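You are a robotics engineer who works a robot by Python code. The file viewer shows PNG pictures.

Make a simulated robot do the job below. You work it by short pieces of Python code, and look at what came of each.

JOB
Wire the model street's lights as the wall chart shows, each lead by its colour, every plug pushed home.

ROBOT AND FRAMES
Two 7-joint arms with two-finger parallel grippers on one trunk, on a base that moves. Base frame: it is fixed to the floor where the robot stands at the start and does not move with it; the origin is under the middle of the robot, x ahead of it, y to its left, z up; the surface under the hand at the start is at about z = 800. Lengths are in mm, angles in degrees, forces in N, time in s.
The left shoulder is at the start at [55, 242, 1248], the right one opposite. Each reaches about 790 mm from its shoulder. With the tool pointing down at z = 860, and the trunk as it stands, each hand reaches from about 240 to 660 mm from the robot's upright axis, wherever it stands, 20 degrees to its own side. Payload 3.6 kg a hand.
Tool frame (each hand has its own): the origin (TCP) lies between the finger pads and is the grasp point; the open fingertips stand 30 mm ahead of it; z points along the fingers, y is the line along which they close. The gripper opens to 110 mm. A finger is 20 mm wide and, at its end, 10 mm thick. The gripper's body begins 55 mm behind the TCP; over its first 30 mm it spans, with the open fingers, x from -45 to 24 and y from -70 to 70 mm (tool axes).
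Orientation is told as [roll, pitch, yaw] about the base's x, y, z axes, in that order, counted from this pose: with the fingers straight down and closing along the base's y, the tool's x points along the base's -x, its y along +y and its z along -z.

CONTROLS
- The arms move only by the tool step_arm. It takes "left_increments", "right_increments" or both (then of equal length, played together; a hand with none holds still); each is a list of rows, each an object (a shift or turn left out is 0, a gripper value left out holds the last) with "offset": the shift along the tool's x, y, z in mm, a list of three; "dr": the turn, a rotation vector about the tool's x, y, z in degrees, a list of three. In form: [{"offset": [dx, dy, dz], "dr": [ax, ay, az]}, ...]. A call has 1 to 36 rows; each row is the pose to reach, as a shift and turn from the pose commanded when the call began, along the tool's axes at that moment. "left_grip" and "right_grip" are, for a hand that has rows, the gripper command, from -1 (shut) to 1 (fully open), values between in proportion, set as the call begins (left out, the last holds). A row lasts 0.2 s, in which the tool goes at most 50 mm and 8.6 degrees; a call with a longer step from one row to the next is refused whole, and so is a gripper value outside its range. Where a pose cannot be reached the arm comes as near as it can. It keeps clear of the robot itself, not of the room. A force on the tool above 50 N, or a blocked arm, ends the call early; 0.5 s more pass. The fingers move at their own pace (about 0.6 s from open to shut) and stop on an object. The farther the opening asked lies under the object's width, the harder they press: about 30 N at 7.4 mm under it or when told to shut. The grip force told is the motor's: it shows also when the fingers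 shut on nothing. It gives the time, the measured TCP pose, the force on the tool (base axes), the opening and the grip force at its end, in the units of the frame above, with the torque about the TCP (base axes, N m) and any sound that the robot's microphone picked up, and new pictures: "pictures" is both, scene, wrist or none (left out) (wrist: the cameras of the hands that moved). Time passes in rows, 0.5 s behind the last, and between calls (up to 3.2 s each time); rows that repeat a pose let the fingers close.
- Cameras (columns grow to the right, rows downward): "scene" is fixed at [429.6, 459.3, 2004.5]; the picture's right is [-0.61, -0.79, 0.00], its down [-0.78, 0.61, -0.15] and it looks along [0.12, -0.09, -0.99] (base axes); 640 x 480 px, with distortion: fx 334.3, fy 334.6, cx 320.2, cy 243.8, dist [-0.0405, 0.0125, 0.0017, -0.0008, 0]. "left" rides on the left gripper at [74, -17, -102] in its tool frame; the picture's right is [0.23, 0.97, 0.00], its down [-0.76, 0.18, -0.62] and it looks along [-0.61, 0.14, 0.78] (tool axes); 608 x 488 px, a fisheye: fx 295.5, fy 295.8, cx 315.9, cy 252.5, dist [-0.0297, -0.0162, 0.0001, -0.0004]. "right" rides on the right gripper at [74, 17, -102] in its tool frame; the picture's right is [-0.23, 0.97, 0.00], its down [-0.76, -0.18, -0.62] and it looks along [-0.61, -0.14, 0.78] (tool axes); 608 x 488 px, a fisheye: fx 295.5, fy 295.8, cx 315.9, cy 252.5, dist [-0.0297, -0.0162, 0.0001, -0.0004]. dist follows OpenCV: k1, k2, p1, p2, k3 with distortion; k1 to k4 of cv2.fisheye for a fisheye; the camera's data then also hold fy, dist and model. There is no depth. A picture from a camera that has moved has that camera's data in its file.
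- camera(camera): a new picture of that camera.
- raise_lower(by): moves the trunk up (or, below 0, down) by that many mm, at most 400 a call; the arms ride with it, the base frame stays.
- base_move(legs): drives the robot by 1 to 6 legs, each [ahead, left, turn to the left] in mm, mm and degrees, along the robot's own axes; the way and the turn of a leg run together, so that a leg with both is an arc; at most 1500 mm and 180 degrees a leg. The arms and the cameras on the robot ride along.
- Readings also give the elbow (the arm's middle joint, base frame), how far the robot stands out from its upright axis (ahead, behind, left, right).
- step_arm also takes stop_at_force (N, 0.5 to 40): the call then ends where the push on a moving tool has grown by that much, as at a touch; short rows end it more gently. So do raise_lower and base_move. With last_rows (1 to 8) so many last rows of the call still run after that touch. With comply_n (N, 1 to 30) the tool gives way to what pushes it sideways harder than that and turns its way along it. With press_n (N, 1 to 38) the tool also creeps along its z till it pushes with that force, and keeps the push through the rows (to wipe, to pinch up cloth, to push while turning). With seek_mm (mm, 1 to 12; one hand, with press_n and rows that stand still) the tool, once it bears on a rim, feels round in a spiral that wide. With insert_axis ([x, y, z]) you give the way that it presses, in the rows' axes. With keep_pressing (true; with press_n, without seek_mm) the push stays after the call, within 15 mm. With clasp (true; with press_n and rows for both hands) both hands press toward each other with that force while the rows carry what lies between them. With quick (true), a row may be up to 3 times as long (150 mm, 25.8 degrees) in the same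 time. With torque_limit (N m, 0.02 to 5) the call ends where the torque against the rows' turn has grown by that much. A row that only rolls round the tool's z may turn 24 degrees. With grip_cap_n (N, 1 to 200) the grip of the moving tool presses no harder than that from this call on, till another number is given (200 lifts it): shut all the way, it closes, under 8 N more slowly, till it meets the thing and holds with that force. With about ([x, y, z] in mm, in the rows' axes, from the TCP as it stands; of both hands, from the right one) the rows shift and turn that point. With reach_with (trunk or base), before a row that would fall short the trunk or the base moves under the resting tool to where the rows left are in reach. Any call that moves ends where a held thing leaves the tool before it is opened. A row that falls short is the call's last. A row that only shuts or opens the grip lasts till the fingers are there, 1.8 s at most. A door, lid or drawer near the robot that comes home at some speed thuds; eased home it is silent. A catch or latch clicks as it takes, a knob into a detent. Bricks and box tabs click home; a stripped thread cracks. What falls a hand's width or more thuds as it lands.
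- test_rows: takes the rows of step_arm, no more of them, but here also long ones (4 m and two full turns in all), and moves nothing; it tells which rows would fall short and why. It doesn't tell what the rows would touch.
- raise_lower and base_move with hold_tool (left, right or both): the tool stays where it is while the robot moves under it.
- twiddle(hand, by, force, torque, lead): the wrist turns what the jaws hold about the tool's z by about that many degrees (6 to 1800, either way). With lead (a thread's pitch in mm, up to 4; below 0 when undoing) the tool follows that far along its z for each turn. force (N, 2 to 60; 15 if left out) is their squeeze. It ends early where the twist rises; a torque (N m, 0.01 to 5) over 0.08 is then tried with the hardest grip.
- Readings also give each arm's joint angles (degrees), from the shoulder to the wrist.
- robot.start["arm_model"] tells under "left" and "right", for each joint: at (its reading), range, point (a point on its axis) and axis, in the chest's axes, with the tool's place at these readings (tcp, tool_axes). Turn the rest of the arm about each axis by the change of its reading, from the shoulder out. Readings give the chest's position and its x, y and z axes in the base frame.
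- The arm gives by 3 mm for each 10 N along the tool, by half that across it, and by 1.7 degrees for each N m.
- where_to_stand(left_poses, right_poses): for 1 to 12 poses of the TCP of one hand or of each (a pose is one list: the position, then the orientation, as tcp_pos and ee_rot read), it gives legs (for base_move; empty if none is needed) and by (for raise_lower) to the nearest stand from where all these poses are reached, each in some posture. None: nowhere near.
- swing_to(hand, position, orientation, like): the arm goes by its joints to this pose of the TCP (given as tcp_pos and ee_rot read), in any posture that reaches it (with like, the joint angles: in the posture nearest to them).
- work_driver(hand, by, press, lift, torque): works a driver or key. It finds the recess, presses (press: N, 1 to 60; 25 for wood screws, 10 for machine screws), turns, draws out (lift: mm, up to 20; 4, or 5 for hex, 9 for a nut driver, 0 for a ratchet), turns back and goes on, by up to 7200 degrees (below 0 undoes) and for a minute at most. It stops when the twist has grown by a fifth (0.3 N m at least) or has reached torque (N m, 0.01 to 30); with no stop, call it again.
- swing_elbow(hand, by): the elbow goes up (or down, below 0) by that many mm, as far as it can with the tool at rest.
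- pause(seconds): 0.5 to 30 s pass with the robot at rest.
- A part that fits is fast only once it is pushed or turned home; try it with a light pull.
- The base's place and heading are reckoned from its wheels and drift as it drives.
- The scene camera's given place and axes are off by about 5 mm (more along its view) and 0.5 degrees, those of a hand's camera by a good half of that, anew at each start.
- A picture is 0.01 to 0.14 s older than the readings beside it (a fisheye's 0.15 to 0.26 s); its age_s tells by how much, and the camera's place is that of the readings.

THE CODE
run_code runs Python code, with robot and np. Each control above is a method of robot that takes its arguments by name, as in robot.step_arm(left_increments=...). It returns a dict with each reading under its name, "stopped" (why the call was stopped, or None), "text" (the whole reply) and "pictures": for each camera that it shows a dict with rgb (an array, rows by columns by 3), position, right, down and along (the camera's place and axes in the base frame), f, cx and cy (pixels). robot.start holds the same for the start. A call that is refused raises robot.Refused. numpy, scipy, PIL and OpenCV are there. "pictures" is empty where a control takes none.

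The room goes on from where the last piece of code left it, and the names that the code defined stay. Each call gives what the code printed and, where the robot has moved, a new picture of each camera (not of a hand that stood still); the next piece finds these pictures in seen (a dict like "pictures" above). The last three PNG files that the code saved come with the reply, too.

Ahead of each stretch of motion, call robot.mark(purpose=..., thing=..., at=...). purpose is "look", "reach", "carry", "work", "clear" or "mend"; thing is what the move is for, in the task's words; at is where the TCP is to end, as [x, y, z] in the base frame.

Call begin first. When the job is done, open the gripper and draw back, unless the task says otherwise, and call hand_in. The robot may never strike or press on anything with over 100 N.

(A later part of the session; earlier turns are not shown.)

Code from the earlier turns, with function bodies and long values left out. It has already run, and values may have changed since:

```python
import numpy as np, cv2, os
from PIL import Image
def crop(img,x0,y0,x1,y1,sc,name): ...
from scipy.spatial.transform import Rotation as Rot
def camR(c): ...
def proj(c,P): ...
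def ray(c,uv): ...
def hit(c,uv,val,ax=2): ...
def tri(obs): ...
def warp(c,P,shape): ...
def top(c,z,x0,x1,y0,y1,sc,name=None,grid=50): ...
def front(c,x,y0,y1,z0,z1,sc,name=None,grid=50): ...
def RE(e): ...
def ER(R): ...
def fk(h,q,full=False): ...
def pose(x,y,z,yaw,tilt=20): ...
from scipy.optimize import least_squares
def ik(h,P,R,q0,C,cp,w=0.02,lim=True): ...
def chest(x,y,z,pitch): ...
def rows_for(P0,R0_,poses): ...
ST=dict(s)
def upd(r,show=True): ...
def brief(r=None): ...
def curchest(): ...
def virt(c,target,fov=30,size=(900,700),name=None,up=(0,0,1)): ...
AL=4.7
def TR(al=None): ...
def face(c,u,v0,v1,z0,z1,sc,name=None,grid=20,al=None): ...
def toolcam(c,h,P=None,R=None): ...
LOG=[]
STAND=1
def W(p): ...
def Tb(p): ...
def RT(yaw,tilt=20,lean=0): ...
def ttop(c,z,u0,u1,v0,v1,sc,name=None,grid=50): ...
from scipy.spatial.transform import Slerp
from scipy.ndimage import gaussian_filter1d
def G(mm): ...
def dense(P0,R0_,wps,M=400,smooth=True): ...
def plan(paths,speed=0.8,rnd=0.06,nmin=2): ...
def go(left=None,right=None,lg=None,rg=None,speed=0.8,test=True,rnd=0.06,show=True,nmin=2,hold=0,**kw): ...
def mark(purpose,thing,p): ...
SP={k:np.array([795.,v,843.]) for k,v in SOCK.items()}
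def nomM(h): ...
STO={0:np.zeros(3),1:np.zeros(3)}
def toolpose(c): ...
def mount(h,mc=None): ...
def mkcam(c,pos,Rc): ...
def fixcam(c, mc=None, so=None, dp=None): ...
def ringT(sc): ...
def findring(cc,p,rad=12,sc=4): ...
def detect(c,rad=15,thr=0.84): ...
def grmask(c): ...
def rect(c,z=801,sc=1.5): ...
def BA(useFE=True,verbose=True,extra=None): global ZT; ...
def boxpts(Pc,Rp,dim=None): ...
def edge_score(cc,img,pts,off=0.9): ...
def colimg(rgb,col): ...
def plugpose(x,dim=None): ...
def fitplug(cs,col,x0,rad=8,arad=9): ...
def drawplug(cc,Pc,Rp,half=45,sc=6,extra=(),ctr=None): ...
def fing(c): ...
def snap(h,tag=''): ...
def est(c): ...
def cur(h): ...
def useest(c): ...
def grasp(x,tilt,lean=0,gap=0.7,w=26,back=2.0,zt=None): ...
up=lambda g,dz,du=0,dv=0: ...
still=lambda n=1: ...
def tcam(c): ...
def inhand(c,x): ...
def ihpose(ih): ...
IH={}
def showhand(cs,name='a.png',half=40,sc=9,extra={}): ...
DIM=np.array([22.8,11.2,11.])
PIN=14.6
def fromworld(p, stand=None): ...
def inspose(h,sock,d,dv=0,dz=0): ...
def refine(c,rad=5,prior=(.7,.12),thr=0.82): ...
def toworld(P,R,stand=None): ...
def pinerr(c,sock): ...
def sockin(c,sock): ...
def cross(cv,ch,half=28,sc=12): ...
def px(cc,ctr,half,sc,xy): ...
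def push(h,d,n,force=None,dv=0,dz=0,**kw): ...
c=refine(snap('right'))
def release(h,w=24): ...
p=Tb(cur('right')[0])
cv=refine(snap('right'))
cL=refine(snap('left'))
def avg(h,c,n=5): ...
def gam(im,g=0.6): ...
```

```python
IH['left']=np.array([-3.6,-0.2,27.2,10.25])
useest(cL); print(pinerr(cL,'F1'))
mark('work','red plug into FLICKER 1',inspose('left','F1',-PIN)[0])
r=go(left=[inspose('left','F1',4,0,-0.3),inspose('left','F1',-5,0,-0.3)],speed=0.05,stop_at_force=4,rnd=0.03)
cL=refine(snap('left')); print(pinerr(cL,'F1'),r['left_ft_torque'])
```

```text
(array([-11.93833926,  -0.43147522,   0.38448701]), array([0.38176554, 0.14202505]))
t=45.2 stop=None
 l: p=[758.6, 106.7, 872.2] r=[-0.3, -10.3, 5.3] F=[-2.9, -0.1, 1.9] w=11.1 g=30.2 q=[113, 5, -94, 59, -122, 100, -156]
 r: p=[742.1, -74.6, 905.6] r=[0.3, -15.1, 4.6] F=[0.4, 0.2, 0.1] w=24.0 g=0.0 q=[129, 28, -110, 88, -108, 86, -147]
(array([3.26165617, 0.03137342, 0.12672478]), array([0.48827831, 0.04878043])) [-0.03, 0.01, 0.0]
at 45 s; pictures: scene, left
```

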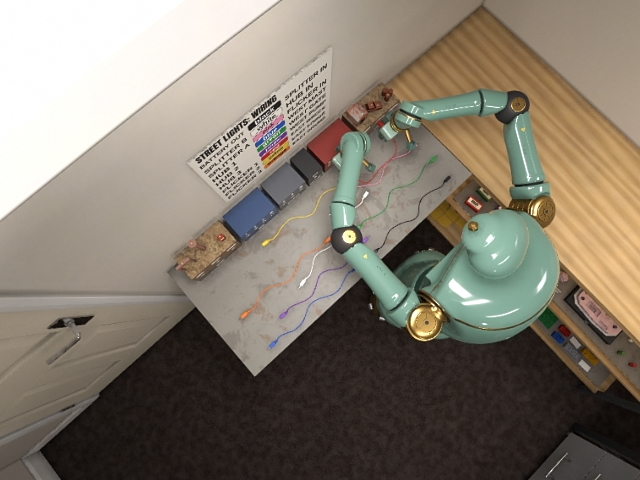

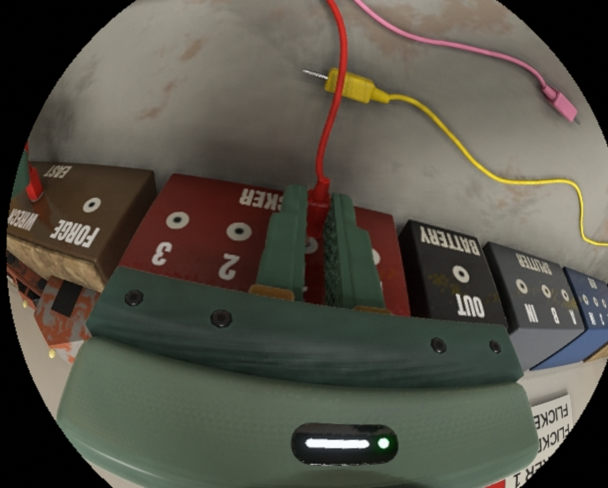

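```python
r=push('left',17,8,24,dz=0.4)
c=refine(snap('left')); print(pinerr(c,'F1'))
if 'snap' in r['text'] and pinerr(c,'F1')[0][0]>13:
    F=-Tb(r['left_contact_force'])[0]
    r=push('left',-(F+3)/2.5,4)
    c=refine(snap('left')); print(pinerr(c,'F1'))
```

```text
left t 47.1 p [774.4  42.5 871.1] F [-19.7   3.8  -1. ] T [0.08, 0.46, 0.06] w 11.1  ['heard: snap']
(array([13.99961168, -0.02069581, -0.08686173]), array([ 0.55962663, -1.08438956]))
left t 48.3 p [773.9  44.9 872. ] F [ 2.3 -0.2 -0.6] T [0.0, 0.01, 0.02] w 11.1  []
(array([13.84493991,  0.06697411,  0.23185853]), array([0.38305404, 0.03277105]))
at 48 s; pictures: scene, left
```

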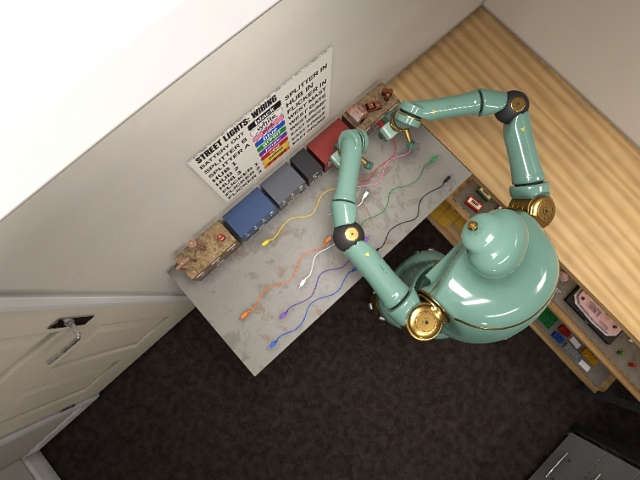

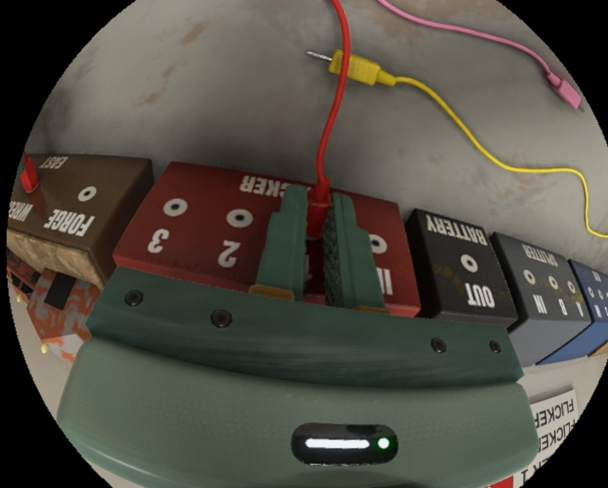

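```python
def guess(xy,yawbase):
    p=Tb([xy[0],xy[1],0]); return np.array([p[0],p[1],yawbase-AL])
G0=dict(yellow=([696,508,90],[700,108,-89]),pink=([637,235,90],[651,-162,-88]),white=([499,485,104],[617,105,-75]),orange=([535,718,92],[567,320,-87]),
        green=([534,209,93],[566,-190,-86]),purple=([451,612,90],[483,212,-86]),blue=([393,700,91],[425,300,-87]),black=([427,214,93],[475,-180,-86]))
PL={}
for col,g in G0.items():
    PL[col]=[]
    for q in g:
        x0=guess(q[:2],q[2])+[4,-3,0]; cs=[]
        for c in LOG[:11]:
            cc=fixcam(c); X=W([x0[0],x0[1],806]); uv=proj(cc,boxpts(*plugpose(x0),DIM+16)).round().astype(int); m=grmask(c)
            if (uv>2).all() and (uv[:,0]<606).all() and (uv[:,1]<486).all() and m[uv[:,1],uv[:,0]].all(): cs.append((np.linalg.norm(cc['position']-X),c))
        cs=[c for _,c in sorted(cs,key=lambda t:t[0])[:2]]
        x=fitplug(cs,col,x0,8,0); PL[col].append(x); print(col,x0.round(),x.round(1),len(cs))
mark('clear','red plug in FLICKER 1',[765,50,905])
release('left')
p=Tb(cur('left')[0]); gl=grasp(PL['yellow'][0],10,-3)
mark('reach','yellow lead',gl[0])
go(left=[(p+[-6,0,32],cur('left')[1]),([735,120,920],RT(20,10)),up(gl,75,-5,-50),up(gl,35)],speed=0.8,rnd=0.04)
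cL=refine(snap('left')); print(list(cL['rings']),cL['dp'].round(2))
cR=refine(snap('right'))
ttop(fixcam(cR),806,600,800,-220,120,4,'a.png',20)
```

```text
yellow [739. 446.  85.] [739.8 444.9  87.6] 2
yellow [710.  47. -94.] [713.5  46.8 -97.4] 2
pink [658. 179.  85.] [660.3 178.2  88.1] 2
pink [ 640. -218.  -93.] [ 643.9 -221.5  -92.5] 2
white [541. 439.  99.] [541.4 438.9 103.5] 2
white [628.  51. -80.] [628.5  48.9 -74.7] 2
orange [596. 669.  87.] [593.6 663.8  93.3] 2
orange [595. 269. -92.] [596.2 267.1 -89.7] 2
green [553. 162.  88.] [554.5 157.7  88.4] 2
green [ 553. -239.  -91.] [ 557.8 -241.5  -91.5] 2
purple [504. 570.  85.] [502.4 564.9  88.3] 2
purple [503. 169. -91.] [505.  167.7 -91.3] 2
blue [453. 662.  86.] [451.2 657.5  89.2] 2
blue [452. 261. -92.] [453.  260.4 -90.3] 2
black [447. 175.  88.] [449.1 172.9  92.7] 2
black [ 463. -221.  -91.] [ 467.5 -226.2  -88.4] 2
t=52.8 stop=None
 l: p=[699.0, 496.7, 867.4] r=[-2.7, -9.7, 92.8] F=[0.0, -0.4, 0.4] w=24.0 g=0.1 q=[115, 50, -96, 70, -131, 110, -107]
 r: p=[742.1, -74.2, 905.0] r=[0.3, -15.1, 4.6] F=[0.5, 0.4, 0.6] w=24.0 g=0.1 q=[129, 29, -110, 88, -108, 86, -147]
['H1', 'H2', 'H3', 'HIN'] [-0.69 -0.36 -0.67 -0.03  0.02  0.02]
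at 53 s; pictures: scene, left, a.png
```

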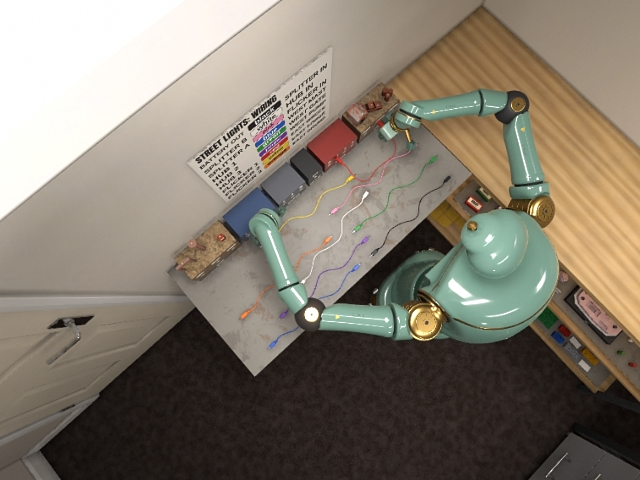

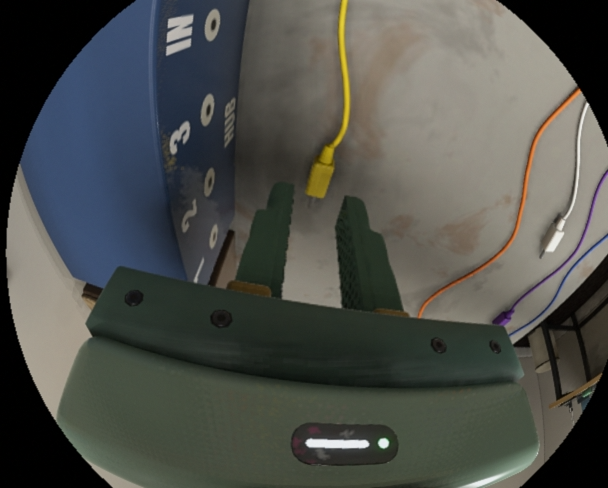

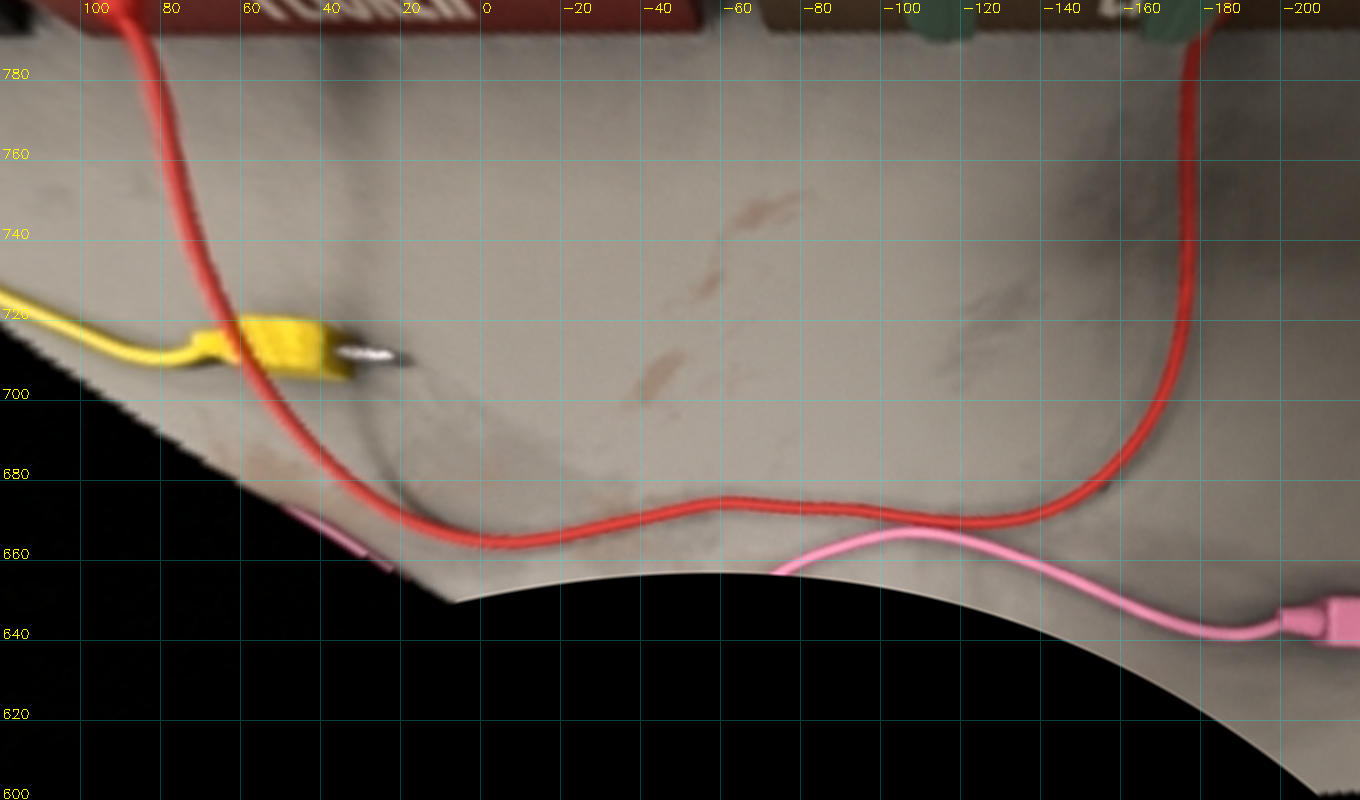

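```python
xl=fitplug([cL],'yellow',PL['yellow'][0],2,0); xr=fitplug([cR,LOG[17]],'yellow',PL['yellow'][1],2,0); print(xl,xr)
gl=grasp(xl,10,-3,w=24); gr=grasp(xr,15,0,w=24); print(gl[0],gr[0])
useest(cR)
print(robot.test_rows(**plan(dict(right=[([720,-20,915],RT(-50,15)),up(gr,35,0,16),up(gr,0),up(gr,2,0,30)])))['text'])
mark('reach','yellow lead',gr[0])
go(right=[([720,-20,915],RT(-50,15)),up(gr,35,0,16)],speed=0.8)
cR=refine(snap('right')); print(list(cR['rings']),cR['dp'].round(2))
xr=fitplug([cR],'yellow',xr,2,0); print(xr)
Image.fromarray(np.hstack([drawplug(fixcam(cL),*plugpose(xl),50,5),drawplug(fixcam(cR),*plugpose(xr),50,5)])).save('a.png')
```

```text
[738.60083272 444.75343345  85.20153588] [712.53571826  46.30631498 -94.87857436]
[736.45694817 437.69860002 833.63427185] [713.36613975  56.03551093 832.91567273]
right hand would fall short: row 16, 17 (row 16: joint 2 at its end (1 is at the shoulder); short by 10.0 mm and 0.0 degrees; the last pose is in reach with the trunk moved by -50.0 mm; with reach_with the robot looks for a place from which the rows are in reach)
Traceback (most recent call last):
  File "code36", line 7, in <module>
    go(right=[([720,-20,915],RT(-50,15)),up(gr,35,0,16)],speed=0.8)
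    ~~^^^^^^^^^^^^^^^^^^^^^^^^^^^^^^^^^^^^^^^^^^^^^^^^^^^^^^^^^^^^^
  File "code13", line 40, in go
    if 'every row is in reach' not in t: raise RuntimeError(t)
                                         ^^^^^^^^^^^^^^^^^^^^^
RuntimeError: right hand would fall short: row 15 (row 15: joint 2 at its end (1 is at the shoulder); short by 7.0 mm and 3.0 degrees; the last pose is in reach with the trunk moved by -50.0 mm; with reach_with the robot looks for a place from which the rows are in reach)
at 53 s; pictures: scene
```

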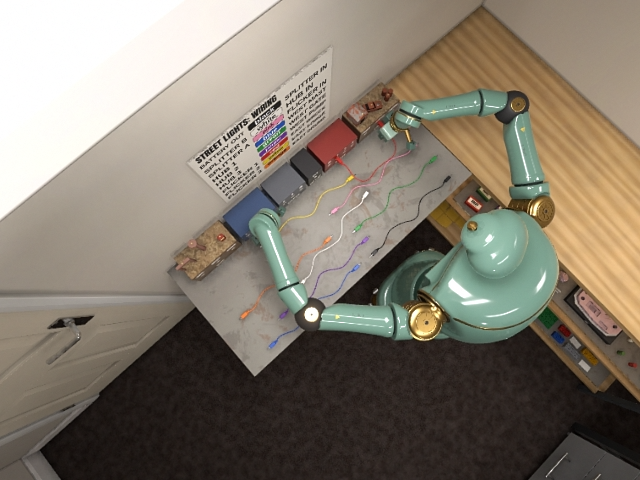

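```python
print(Tb([88.2,19.7,0]),ST['chest position'])
def shifted(w,du,dv,dh=0):
    b=Tb([ST['robot x, y, heading'][0],ST['robot x, y, heading'][1],0]); Z=Rot.from_euler('z',-dh,degrees=True).as_matrix()
    return [(Z@(np.array(p,float)-b-[du,dv,0])+b,Z@R) for p,R in w]
def tst(h,w,du=0,dv=0,dh=0):
    P0,R0_=cur(h)
    t=robot.test_rows(**{h+'_increments':rows_for(P0,R0_,[(W(p),R) for p,R in shifted(w,du,dv,dh)])})['text']
    return 'ok' if 'every row is in reach' in t else t[25:170]
for du,dv in((0,80),(30,40),(30,60),(40,50),(40,70)):
    print(du,dv,tst('right',[([720,-20,915],RT(-50,15)),up(gr,35,0,16),up(gr,0),up(gr,2,0,30),up(gr,50,0,35),([750,-100,875],RT(0,15)),([779,-100,873],RT(0,15))],du,dv),'|',
      tst('left',[gl,up(gl,60),([720,160,900],RT(20,10)),([750,6,875],RT(0,10)),([779,6,873],RT(0,10))],du,dv))
```

```text
[89.51760614 12.40678006  0.        ] [203.7, 31.6, 1035.2]
0 80 ok | t: row 4, 5 (row 4: the arm would meet the other arm; short by 36.0 mm and 5.0 degrees; the last pose is in reach with the trunk moved by -150.0 
30 40 ok | ok
30 60 ok | t: row 5 (row 5: the arm would meet the other arm; short by 22.0 mm and 0.0 degrees; the last pose is in reach with the trunk moved by -150.0 mm;
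40 50 ok | ok
40 70 ok | t: row 4, 5 (row 4: the arm would meet the other arm; short by 13.0 mm and 2.0 degrees; no clear posture reaches the last pose from here; it does
at 53 s; pictures: scene
```

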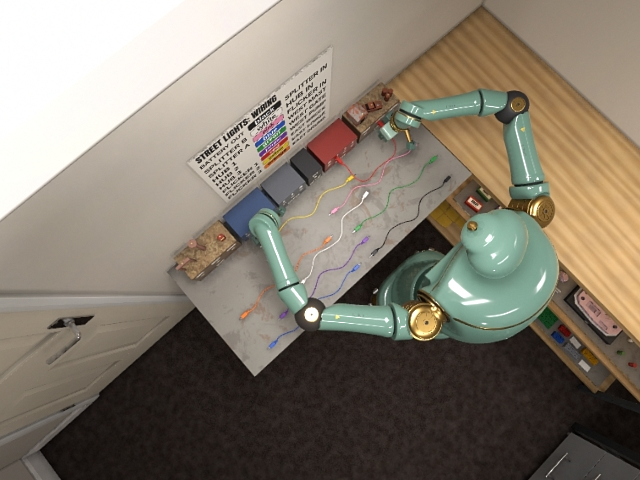

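```python
def drive(du,dv,dh=0,**kw):
    global STAND
    r=upd(robot.base_move(legs=[[du,dv,dh]],**kw)); n=max(STO)+1; STO[n]=STO[STAND].copy(); STAND=n
    print('base',Tb(ST['robot x, y, heading'][:2]+[0]).round(1)[:2],ST['robot x, y, heading'][2]); return r
def restand(cs,rad=14):
    for c in cs: c['dp']=np.zeros(6); detect(c,rad,0.82)
    cs=[c for c in cs if c['rings']]; st=cs[0]['stand']; so0=STO[st].copy()
    def f(x):
        r=[((proj(fixcam(c,so=x[:3],dp=x[3+6*i:9+6*i]),[W(SP[k]) for k in c['rings']])-np.array(list(c['rings'].values()))).ravel()/0.3) for i,c in enumerate(cs)]
        return np.r_[np.concatenate(r),x[3:]/np.tile([.6,.6,.6,.08,.08,.08],len(cs)),(x[:3]-so0)/[15,15,1.0]]
    x=least_squares(f,np.r_[so0,np.zeros(6*len(cs))],loss='soft_l1',f_scale=2).x; STO[st]=x[:3]
    for i,c in enumerate(cs): c['dp']=x[3+6*i:9+6*i]
    n=sum(2*len(c['rings']) for c in cs)
    print('stand',st,x[:3].round(2),'max res px',(np.abs(f(x)[:n]).max()*0.3).round(2),[list(c['rings']) for c in cs])
def graspw(x,*a,**k):
    p=fromworld([x[0],x[1],800]); return grasp([p[0],p[1],x[2]-STO[STAND][2]],*a,**k)
mark('reach','yellow lead',gr[0])
drive(30,45,hold_tool='left')
cL=snap('left'); cR=snap('right'); restand([cL,cR]); useest(cR)
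gr=graspw(xr,15,0,w=24)
go(right=[([725,-10,915],RT(-50,15)),up(gr,35,0,16)],speed=0.8)
cR=snap('right'); cL=snap('left'); restand([c for c in LOG if c['stand']==STAND],5)
xr=fitplug([cR],'yellow',xr,2,0); xl=fitplug([cL],'yellow',xl,2,0); print(xl,xr)
Image.fromarray(np.hstack([drawplug(fixcam(cL),*plugpose(xl),50,5),drawplug(fixcam(cR),*plugpose(xr),50,5)])).save('a.png')
```

```text
t=54.5 stop=None
 l: p=[699.3, 496.4, 867.6] r=[-2.9, -9.8, 92.8] F=[0.0, -0.5, 0.7] w=24.0 g=0.1 q=[115, 52, -96, 84, -132, 112, -97]
 r: p=[769.3, -28.5, 905.1] r=[0.2, -15.1, 4.6] F=[0.3, 0.4, 0.0] w=24.0 g=0.1 q=[129, 28, -110, 88, -108, 86, -147]
base [124.5  63.2] 4.6
stand 2 [-0.69  0.18  0.07] max res px 0.3 [['H1', 'H2', 'H3', 'HIN'], ['BAT', 'FIN', 'F2', 'F3', 'FORGE', 'DRUMS']]
t=57.7 stop=None
 l: p=[699.2, 497.0, 867.3] r=[-2.7, -9.8, 92.9] F=[-0.5, -0.1, -0.9] w=24.0 g=0.2 q=[115, 52, -96, 84, -132, 112, -97]
 r: p=[705.1, 130.3, 867.6] r=[-0.3, -15.1, -90.2] F=[-0.3, -0.4, 0.5] w=24.0 g=0.0 q=[122, -7, -110, 57, -109, 114, -62]
stand 2 [-0.56 -0.44  0.05] max res px 0.34 [['H1', 'H2', 'H3', 'HIN'], ['BAT', 'FIN', 'F2', 'F3', 'FORGE', 'DRUMS'], ['H1', 'H2', 'H3', 'HIN']]
[738.5984634  444.53704423  86.11558728] [710.4979342   56.00102948 -96.74467433]
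at 58 s; pictures: scene, right, a.png
```

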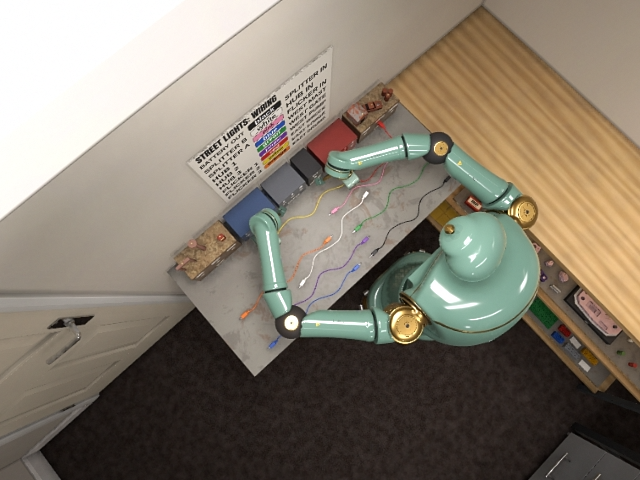

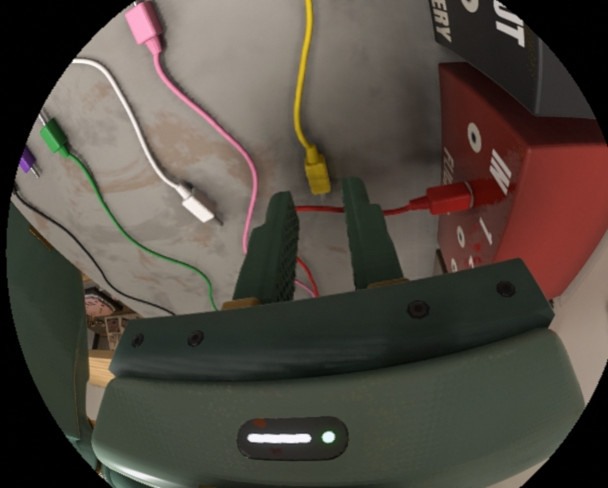

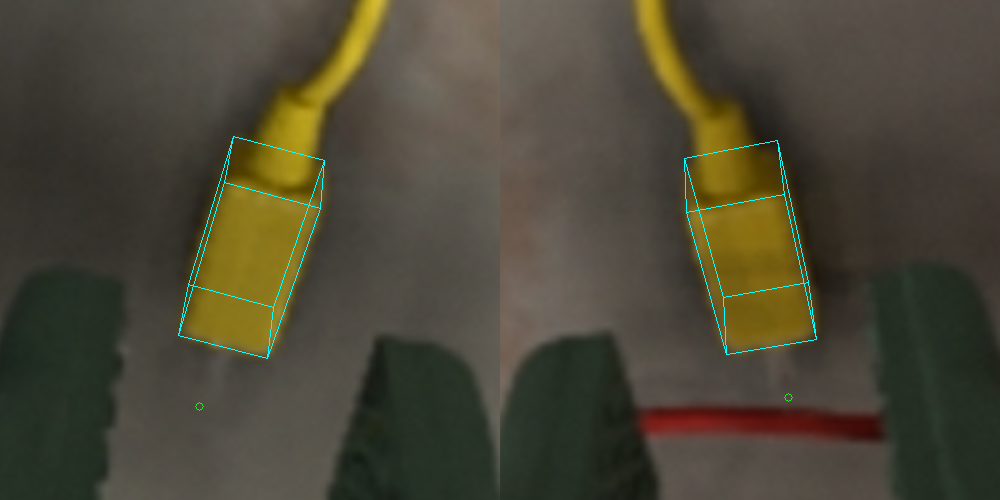

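```python
c2=snap('right'); print(c2['position'],cR['position'],Tb(est(c2)[0]),up(gr,35,0,16)[0])
for c in(cR,c2):
    cc=fixcam(c)
    for k in('FIN','BAT','F2'):
        print(k,proj(cc,W(SP[k])).round(1),findring(cc,SP[k],15))
    print(fitplug([c],'yellow',xr,4,0))
a=ttop(fixcam(c2),801,600,830,-40,200,3,None,20); b=ttop(fixcam(LOG[17]),801,600,830,-40,200,3,None,20)
Image.fromarray(np.hstack([a,b])).save('a.png')
```

```text
[723.9 229.  947.2] [723.9 229.  947.2] [713.84976996  72.58283613 867.83030357] [713.80595809  71.80559106 867.91567273]
FIN [[479.  145.4]] (0.9321923851966858, array([473.63038614, 137.18112584]), array([794.17372465,  82.89696953, 839.30983613]))
BAT [[469.    2.5]] (0.4500335156917572, array([472.81532681,  13.26915494]), array([793.72329358, 146.37952195, 846.59240411]))
F2 [[468.3 241.7]] (0.8439158797264099, array([460.34082992, 236.71064514]), array([794.67290243,  -5.56181177, 832.23238156]))
[710.49813432  55.99605962 -96.74381325]
FIN [[479.  145.4]] (0.93160080909729, array([473.63126697, 137.19464756]), array([794.17372465,  82.88988563, 839.31119988]))
BAT [[469.    2.5]] (0.45156607031822205, array([472.80895117,  13.25784036]), array([793.72329358, 146.38373337, 846.58898232]))
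F2 [[468.3 241.7]] (0.8439218401908875, array([460.33755573, 236.68597024]), array([794.67290243,  -5.54707464, 832.22144387]))
[710.48180919  56.0094784  -96.85447818]
at 58 s; pictures: a.png
```

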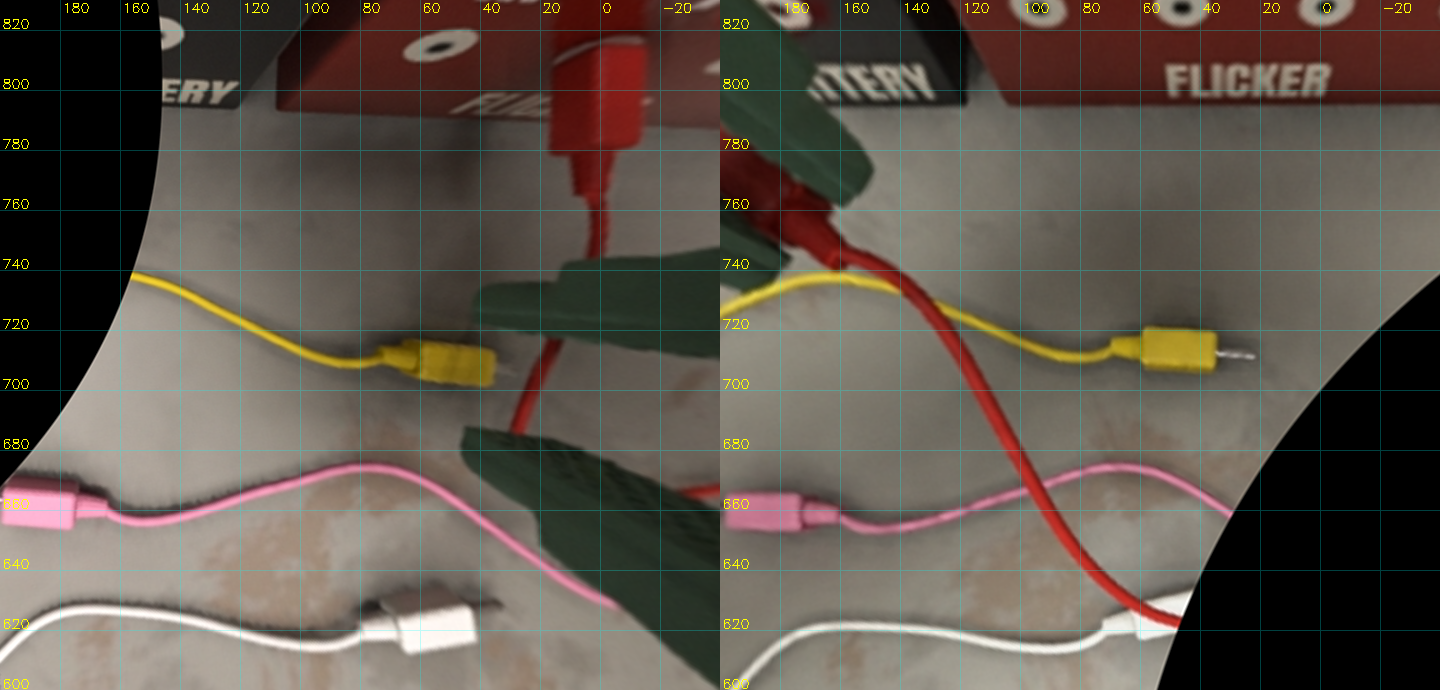

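```python
print([c['age_s'] for c in LOG[-6:]])
del LOG[-1]; LOG[:]=[c for c in LOG if c is not cR]
upd(robot.pause(seconds=0.5))
cR=refine(snap('right')); cL=refine(snap('left')); print(list(cR['rings']),cR['dp'].round(2),cL['dp'].round(2),cR['age_s'])
xr=fitplug([cR],'yellow',[712.5,46.5,-95],4,0); xl=fitplug([cL],'yellow',xl,2,0); print(xl,xr)
```

```text
[0.23, 0.181, 0.237, 0.233, 0.176, 0.233]
t=58.2 stop=None
 l: p=[699.2, 497.0, 867.3] r=[-2.8, -9.7, 92.8] F=[-0.4, 0.1, 0.2] w=24.0 g=0.0 q=[115, 52, -96, 84, -132, 112, -97]
 r: p=[704.4, 130.6, 868.9] r=[-0.3, -15.0, -90.0] F=[0.6, -0.7, 0.4] w=24.0 g=0.0 q=[122, -7, -110, 57, -109, 114, -62]
['FIN', 'F2'] [ 0.37 -0.59  0.2   0.02 -0.01 -0.01] [ 0.17 -1.49 -0.47 -0.02  0.01 -0.05] 0.211
[738.66477896 444.52489491  85.83258174] [711.79081082  47.0091779  -94.14850626]
at 58 s; pictures: scene
```

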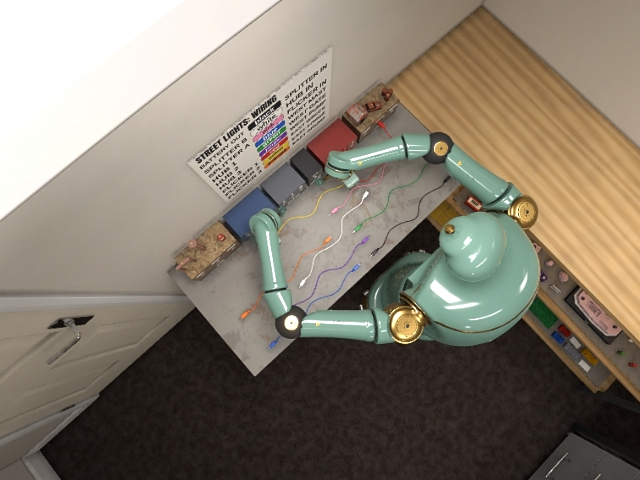

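```python
def plan(paths,speed=0.8,rnd=0.06,nmin=2):
    D={h:dense(*cur(h),w) for h,w in paths.items()}
    same=len({len(d[2]) for d in D.values()})==1
    if same: sg=np.max([d[2] for d in D.values()],0)
    M=400; tt=np.linspace(0,1,M); tr={}; tot=0
    for h,(Ps,Rs,seg) in D.items():
        g=sg if same else seg
        k=np.r_[0,np.cumsum(g)]; tot=max(tot,k[-1]); k=k/k[-1]
        P=np.stack([np.interp(tt,k,Ps[:,i]) for i in range(3)],1)
        rv=(Rot.from_matrix(Rs[0]).inv()*Slerp(k,Rot.from_matrix(Rs))(tt)).as_rotvec()
        X=np.c_[P,rv]
        if rnd and len(seg)>1:
            Xp=np.r_[2*X[0]-X[:0:-1],X,2*X[-1]-X[-2::-1]]
            X=gaussian_filter1d(Xp,rnd*M*0.5,axis=0)[M-1:2*M-1]
        tr[h]=X
    m=int(np.ceil(tot/speed))
    if speed>0.25: w=np.r_[0.55,np.ones(max(m-1,0)),0.55,0.16,0.02] if m>1 else np.array([.5,.4,.1])
    else: w=np.r_[np.ones(max(m,1)),0.25]
    sN=np.cumsum(w)/w.sum(); out={}
    for h,X in tr.items():
        P0,R0_=cur(h)
        Y=np.stack([np.interp(sN,tt,X[:,i]) for i in range(6)],1)
        out[h+'_increments']=[{'offset':[float(v) for v in R0_.T@(y[:3]-P0)],'dr':[float(v) for v in np.degrees(y[3:])]} for y in Y]
    return out
def inhand(c,x):
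    P,R=toworld(*est(c),c['stand']); Pc,Rp=plugpose(x)
    p=R.T@(Pc-P); a=R.T@Rp[:,0]; th=np.degrees(np.arctan2(a[2],-a[0]))
    return np.array([p[0],0,p[2],th]),p
YOFF=dict(left=-0.2,right=-0.8)
def grip(col,xs):
    global PRE,GRP
    PRE={h:refine(snap(h,'pre')) for h in xs}
    for h in xs:
        c=PRE[h]; x=fitplug([c],col,xs[h],0,0); ih,p=inhand(c,x); ih[1]=YOFF[h]; IH[h]=ih
        print(h,'z',est(c)[0][2].round(2),'plug',x.round(1),'in hand',p.round(2),round(ih[3],1),list(c['rings']))
        assert abs(p[1])<4 and -7<p[0]<1 and p[2]<31.5,'check'
    a={}
    for h in xs: a[h+'_increments']=still(1); a[h+'_grip']=-1
    upd(robot.step_arm(**a))
    GRP={h:snap(h,'grip') for h in xs}
    ims=[gam(drawplug(tcam(D[h]),*ihpose(IH[h]),36,6),0.7) for h in xs for D in(PRE,GRP)]
    Image.fromarray(np.hstack(ims)).save('a.png')
useest(cL); useest(cR)
gl=graspw(xl,10,-3,w=22,gap=0.6); gr=graspw(xr,15,0,w=22,gap=0.6)
r=go(left=[up(gl,10),gl],right=[up(gr,10,0,4),gr],lg=22,rg=22,speed=0.1,stop_at_force=6)
grip('yellow',dict(left=xl,right=xr))
```

```text
t=60.5 stop=None
 l: p=[698.6, 497.9, 834.7] r=[-2.9, -10.1, 91.0] F=[0.5, -1.1, 0.5] w=22.1 g=0.0 q=[111, 52, -95, 85, -132, 107, -96]
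 r: p=[705.2, 114.9, 831.4] r=[0.4, -15.0, -89.6] F=[0.0, -0.4, 0.4] w=22.3 g=0.1 q=[118, -4, -110, 62, -111, 109, -57]
left z 833.87 plug [738.3 444.4  84.5] in hand [-2.36  0.04 28.62] 10.2 ['H2', 'H3', 'HIN']
right z 832.52 plug [711.8  47.2 -92.8] in hand [-2.49 -0.34 27.96] 15.0 ['FIN']
t=61.1 stop=None
 l: p=[698.6, 497.5, 834.7] r=[-2.9, -10.1, 91.0] F=[0.8, -0.3, 0.4] w=11.1 g=29.7 q=[111, 52, -95, 85, -132, 107, -96]
 r: p=[706.4, 115.8, 832.7] r=[0.3, -15.0, -89.7] F=[0.0, 0.4, -0.1] w=11.0 g=30.5 q=[118, -4, -110, 62, -111, 109, -57]
at 61 s; pictures: scene, right, left, a.png
```

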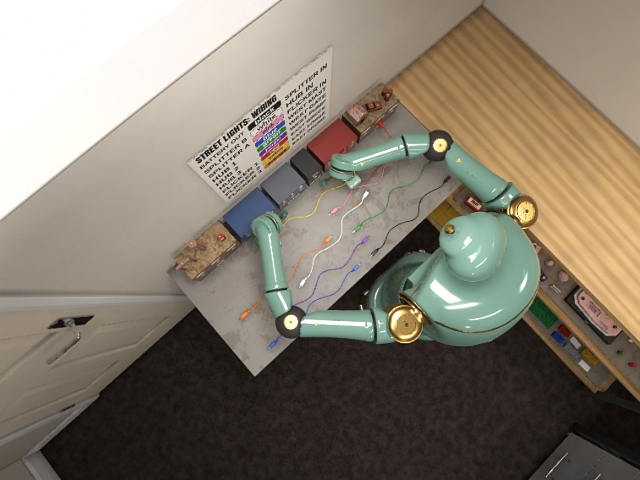

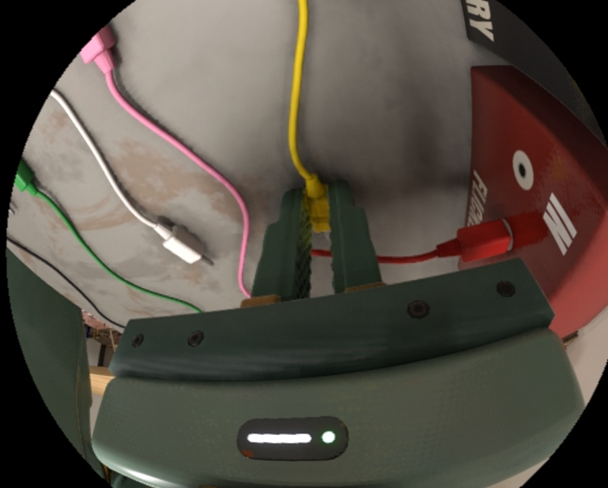

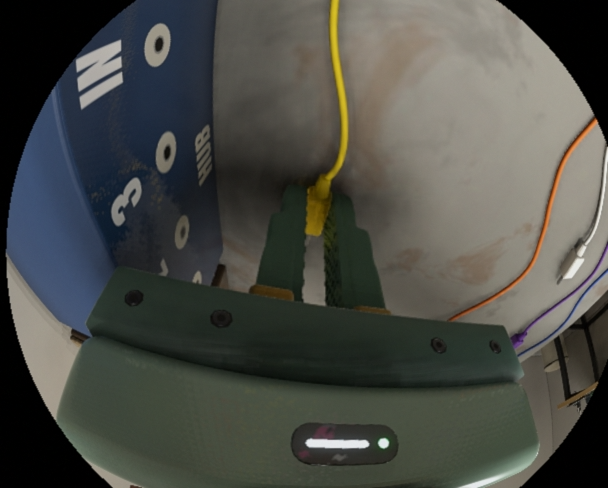

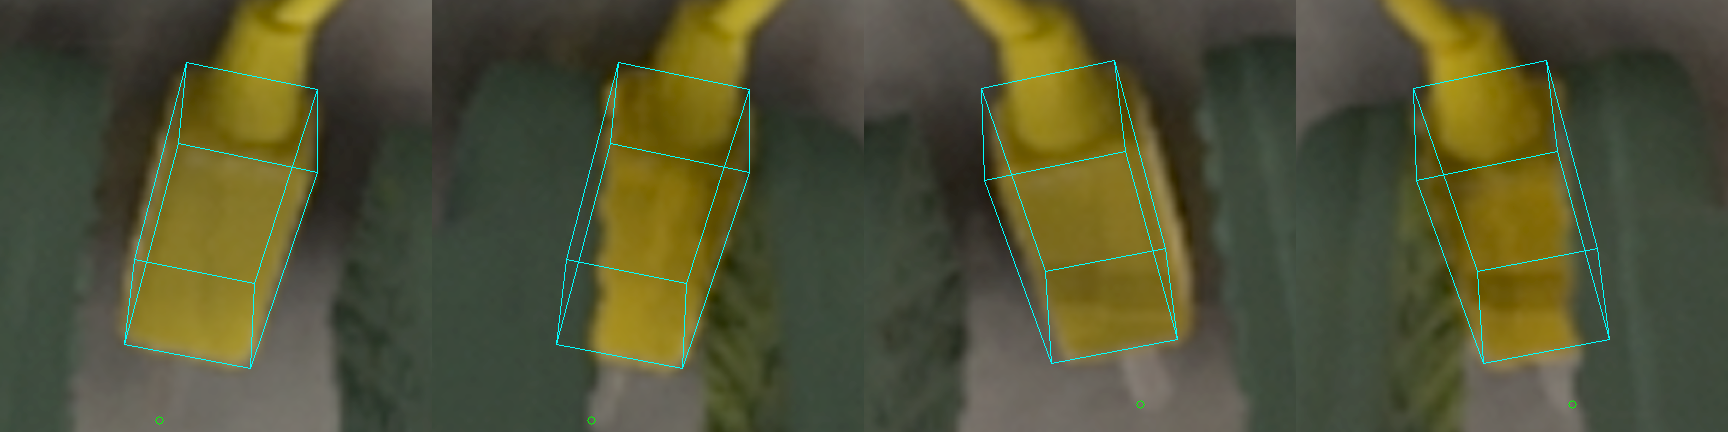

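```python
IH['right'][1]=YOFF['right']=-0.6
IH['left'][2]-=0.3; IH['right'][2]-=0.3
def here(h): P,R=cur(h); return Tb(P),R
def aim(h,sock):
    c=refine(snap(h,sock)); useest(c); e,a=pinerr(c,sock)
    print(h,sock,'err',e.round(2),a.round(2),'dp',c['dp'].round(2),len(c['rings']),'res',np.abs(c.get('res',np.zeros(1))).max().round(2)); return c
hl,hr=here('left'),here('right')
mark('carry','yellow lead',inspose('right','FORGE',8)[0])
go(left=[up(hl,8,-2),([720,425,905],RT(80,10)),([700,280,975],RT(50,10)),([720,120,945],RT(8,10)),([735,100,900],RT(0,10))],
   right=[up(hr,5,0,22),([705,80,905],RT(-85,15)),([700,-15,975],RT(-40,15)),inspose('right','FORGE',35,0,50),inspose('right','FORGE',8)],speed=0.75,rnd=0.03)
cR=aim('right','FORGE'); cL=refine(snap('left'))
Image.fromarray(gam(np.hstack([cross(cL,cR,24,10),drawplug(tcam(cR),*ihpose(IH['right']),40,6),drawplug(tcam(cL),*ihpose(IH['left']),40,6)]))).save('a.png')
```

```text
t=65.6 stop=None
 l: p=[723.8, 159.6, 900.8] r=[-0.2, -9.9, 4.8] F=[-0.4, 0.1, -0.1] w=11.1 g=29.3 q=[118, 14, -94, 81, -121, 103, -145]
 r: p=[757.2, -37.1, 871.6] r=[0.2, -14.7, 4.8] F=[0.9, -1.2, -0.9] w=11.0 g=30.0 q=[126, 31, -111, 93, -111, 82, -143]
right FORGE err [-8.79  0.08 -0.43] [ 0.24 -0.21] dp [ 0.19 -0.17  0.2  -0.01 -0.01 -0.02] 4 res 0.06
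at 66 s; pictures: scene, right, left, a.png
```

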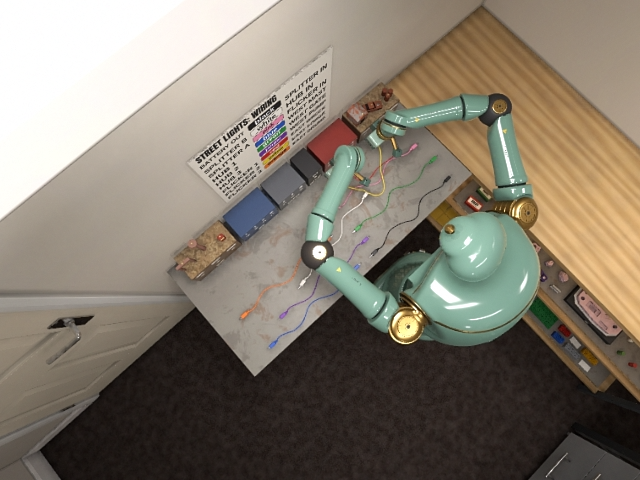

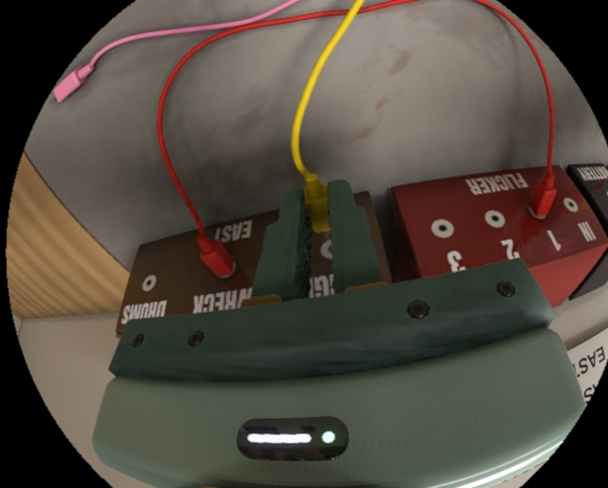

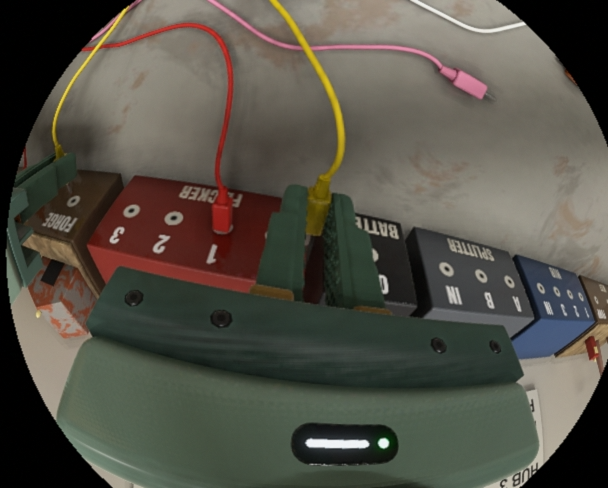

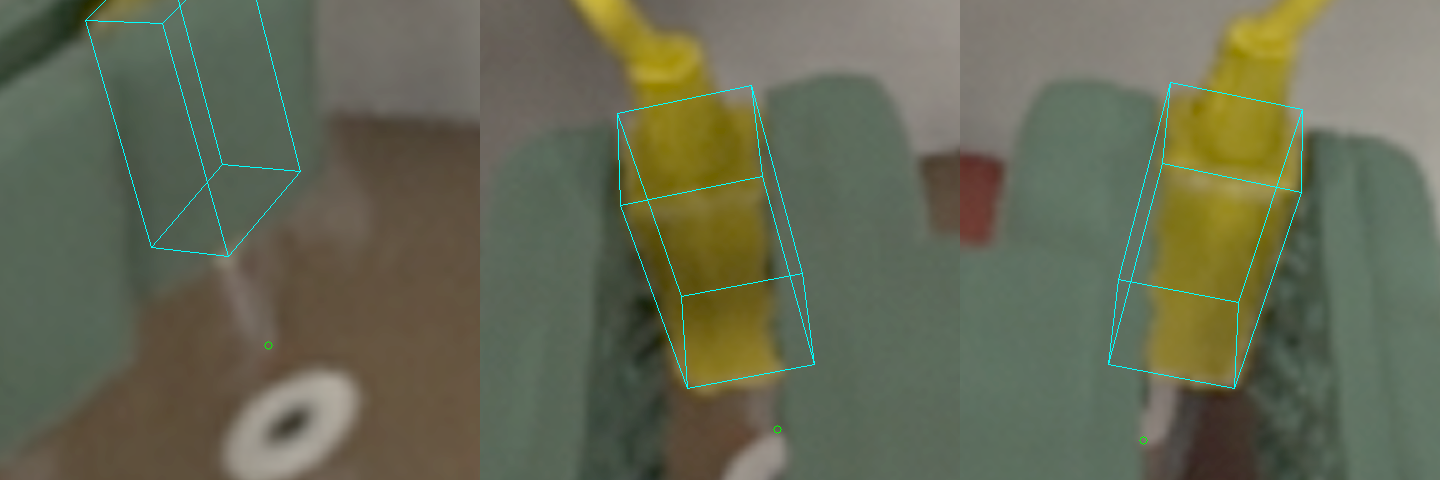

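```python
DONE={}
def insert(h,sock,label,dz=-0.2,dv=0):
    mark('work',label,inspose(h,sock,-PIN)[0])
    r=go(**{h:[inspose(h,sock,3.5,dv,dz),inspose(h,sock,-5,dv,dz)]},speed=0.05,stop_at_force=4.5,rnd=0.03,show=False)
    c=refine(snap(h,sock)); e,a=pinerr(c,sock); F=Tb(r[h+'_contact_force'])
    print('enter',e.round(2),'F',F.round(1),(r['stopped'] or '')[:20],len(c['rings']))
    if e[0]<2: return False
    return home(h,sock,e,F,bool(r['stopped']))
def home(h,sock,e,F,stopped=False):
    cmd=e[0]-F[0]/2.5
    r=push(h,14.3+7.2-cmd,7,25,dv=float(np.clip(F[1]/5,-.5,.5)),dz=float(np.clip(F[2]/4,-.6,.6))); sn='snap' in r['text']
    c=refine(snap(h,sock)); e,a=pinerr(c,sock); F=-Tb(r[h+'_contact_force'])[0]; print(' home',e.round(2),a.round(1))
    if not(sn and e[0]>13.3 and F>14): return False
    r=push(h,-(F+3.2)/2.5,3)
    c=refine(snap(h,sock)); e2,a=pinerr(c,sock); print(' pull',e2.round(2))
    DONE[sock]=(round(e[0],2),round(F,1),round(e2[0],2)); useest(c)
    return e2[0]>e[0]-0.8
ok=insert('right','FORGE','yellow plug into EAST FORGE'); print(ok)
```

```text
enter [2.76 0.24 0.02] F [-3.7  0.4  2.2]  4
right t 68.9 p [773.1 -99.3 871.1] F [-19.5  -0.6   0.1] T [-0.07, 0.37, 0.0] w 10.9  ['heard: snap']
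 home [13.57  0.22 -0.29] [ 0.2 -1.1]
right t 69.7 p [772.6 -99.3 870.6] F [-0.3 -1.   0.1] T [-0.04, -0.03, 0.0] w 10.9  []
 pull [13.57  0.13 -0.02]
True
at 70 s; pictures: scene, right
```

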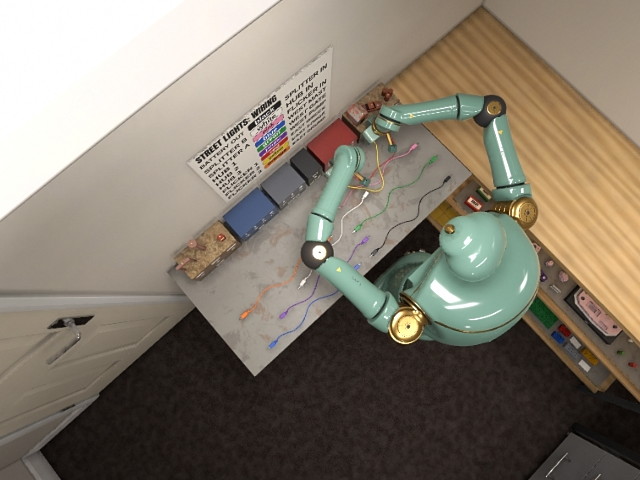

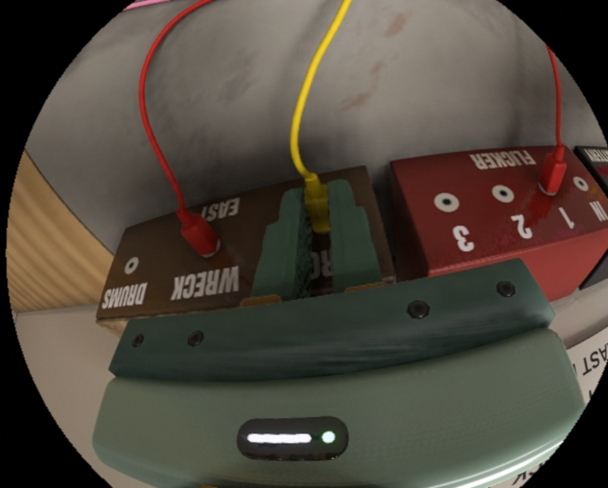

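```python
r=push('right',-1.6,2); c=refine(snap('right')); print(pinerr(c,'FORGE')[0].round(2))
def home(h,sock,e,F,stopped=False):
    cmd=e[0]-F[0]/2.3
    r=push(h,14+8-cmd,7,25,dv=float(np.clip(F[1]/5,-.5,.5)),dz=float(np.clip(F[2]/4,-.6,.6))); sn='snap' in r['text']
    c=refine(snap(h,sock)); e,a=pinerr(c,sock); F=-Tb(r[h+'_contact_force'])[0]; print(' home',e.round(2),a.round(1))
    if not(sn and e[0]>13 and F>14): return False
    r=push(h,-(F+3.0)/2.15,3)
    c=refine(snap(h,sock)); e2,a=pinerr(c,sock); print(' pull',e2.round(2))
    DONE[sock]=(round(e[0],2),round(F,1),round(e2[0],2)); useest(c)
    return e2[0]>e[0]-0.8
mark('clear','yellow plug in EAST FORGE',[760,-100,905])
release('right'); hr=here('right'); cL=refine(snap('left')); useest(cL)
gr=graspw(PL['pink'][1],12,0,w=22)
mark('carry','yellow lead',inspose('left','F2',8)[0])
go(right=[up(hr,32,-6),([715,-165,925],RT(-30,13)),([665,-210,915],RT(-75,12)),up(gr,45)],
   left=[up(here('left'),2,0,-3),([735,60,910],RT(0,10)),inspose('left','F2',16,0,22),inspose('left','F2',8)],speed=0.75,rnd=0.03)
cL=aim('left','F2'); cR=refine(snap('right'))
Image.fromarray(gam(drawplug(tcam(cL),*ihpose(IH['left']),40,6,sockin(cL,'F2')))).save('a.png')
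```

```text
right t 70.2 p [774.1 -98.9 871.6] F [ 2.4  0.1 -1.1] T [0.01, -0.09, 0.0] w 10.9  []
[13.55 -0.    0.04]
t=74.9 stop=None
 l: p=[752.0, 69.6, 872.4] r=[0.1, -10.2, 4.7] F=[-0.5, 0.1, -1.2] w=11.1 g=30.1 q=[114, -4, -95, 58, -122, 101, -148]
 r: p=[659.4, -159.5, 876.9] r=[0.1, -11.8, -87.7] F=[-0.5, 0.6, -0.7] w=23.7 g=0.0 q=[132, 48, -114, 110, -118, 108, -64]
left F2 err [-7.32  0.66 -0.9 ] [0.03 0.01] dp [-0.83 -0.24 -0.47 -0.01  0.02 -0.06] 9 res 0.14
at 75 s; pictures: scene, right, left, a.png
```

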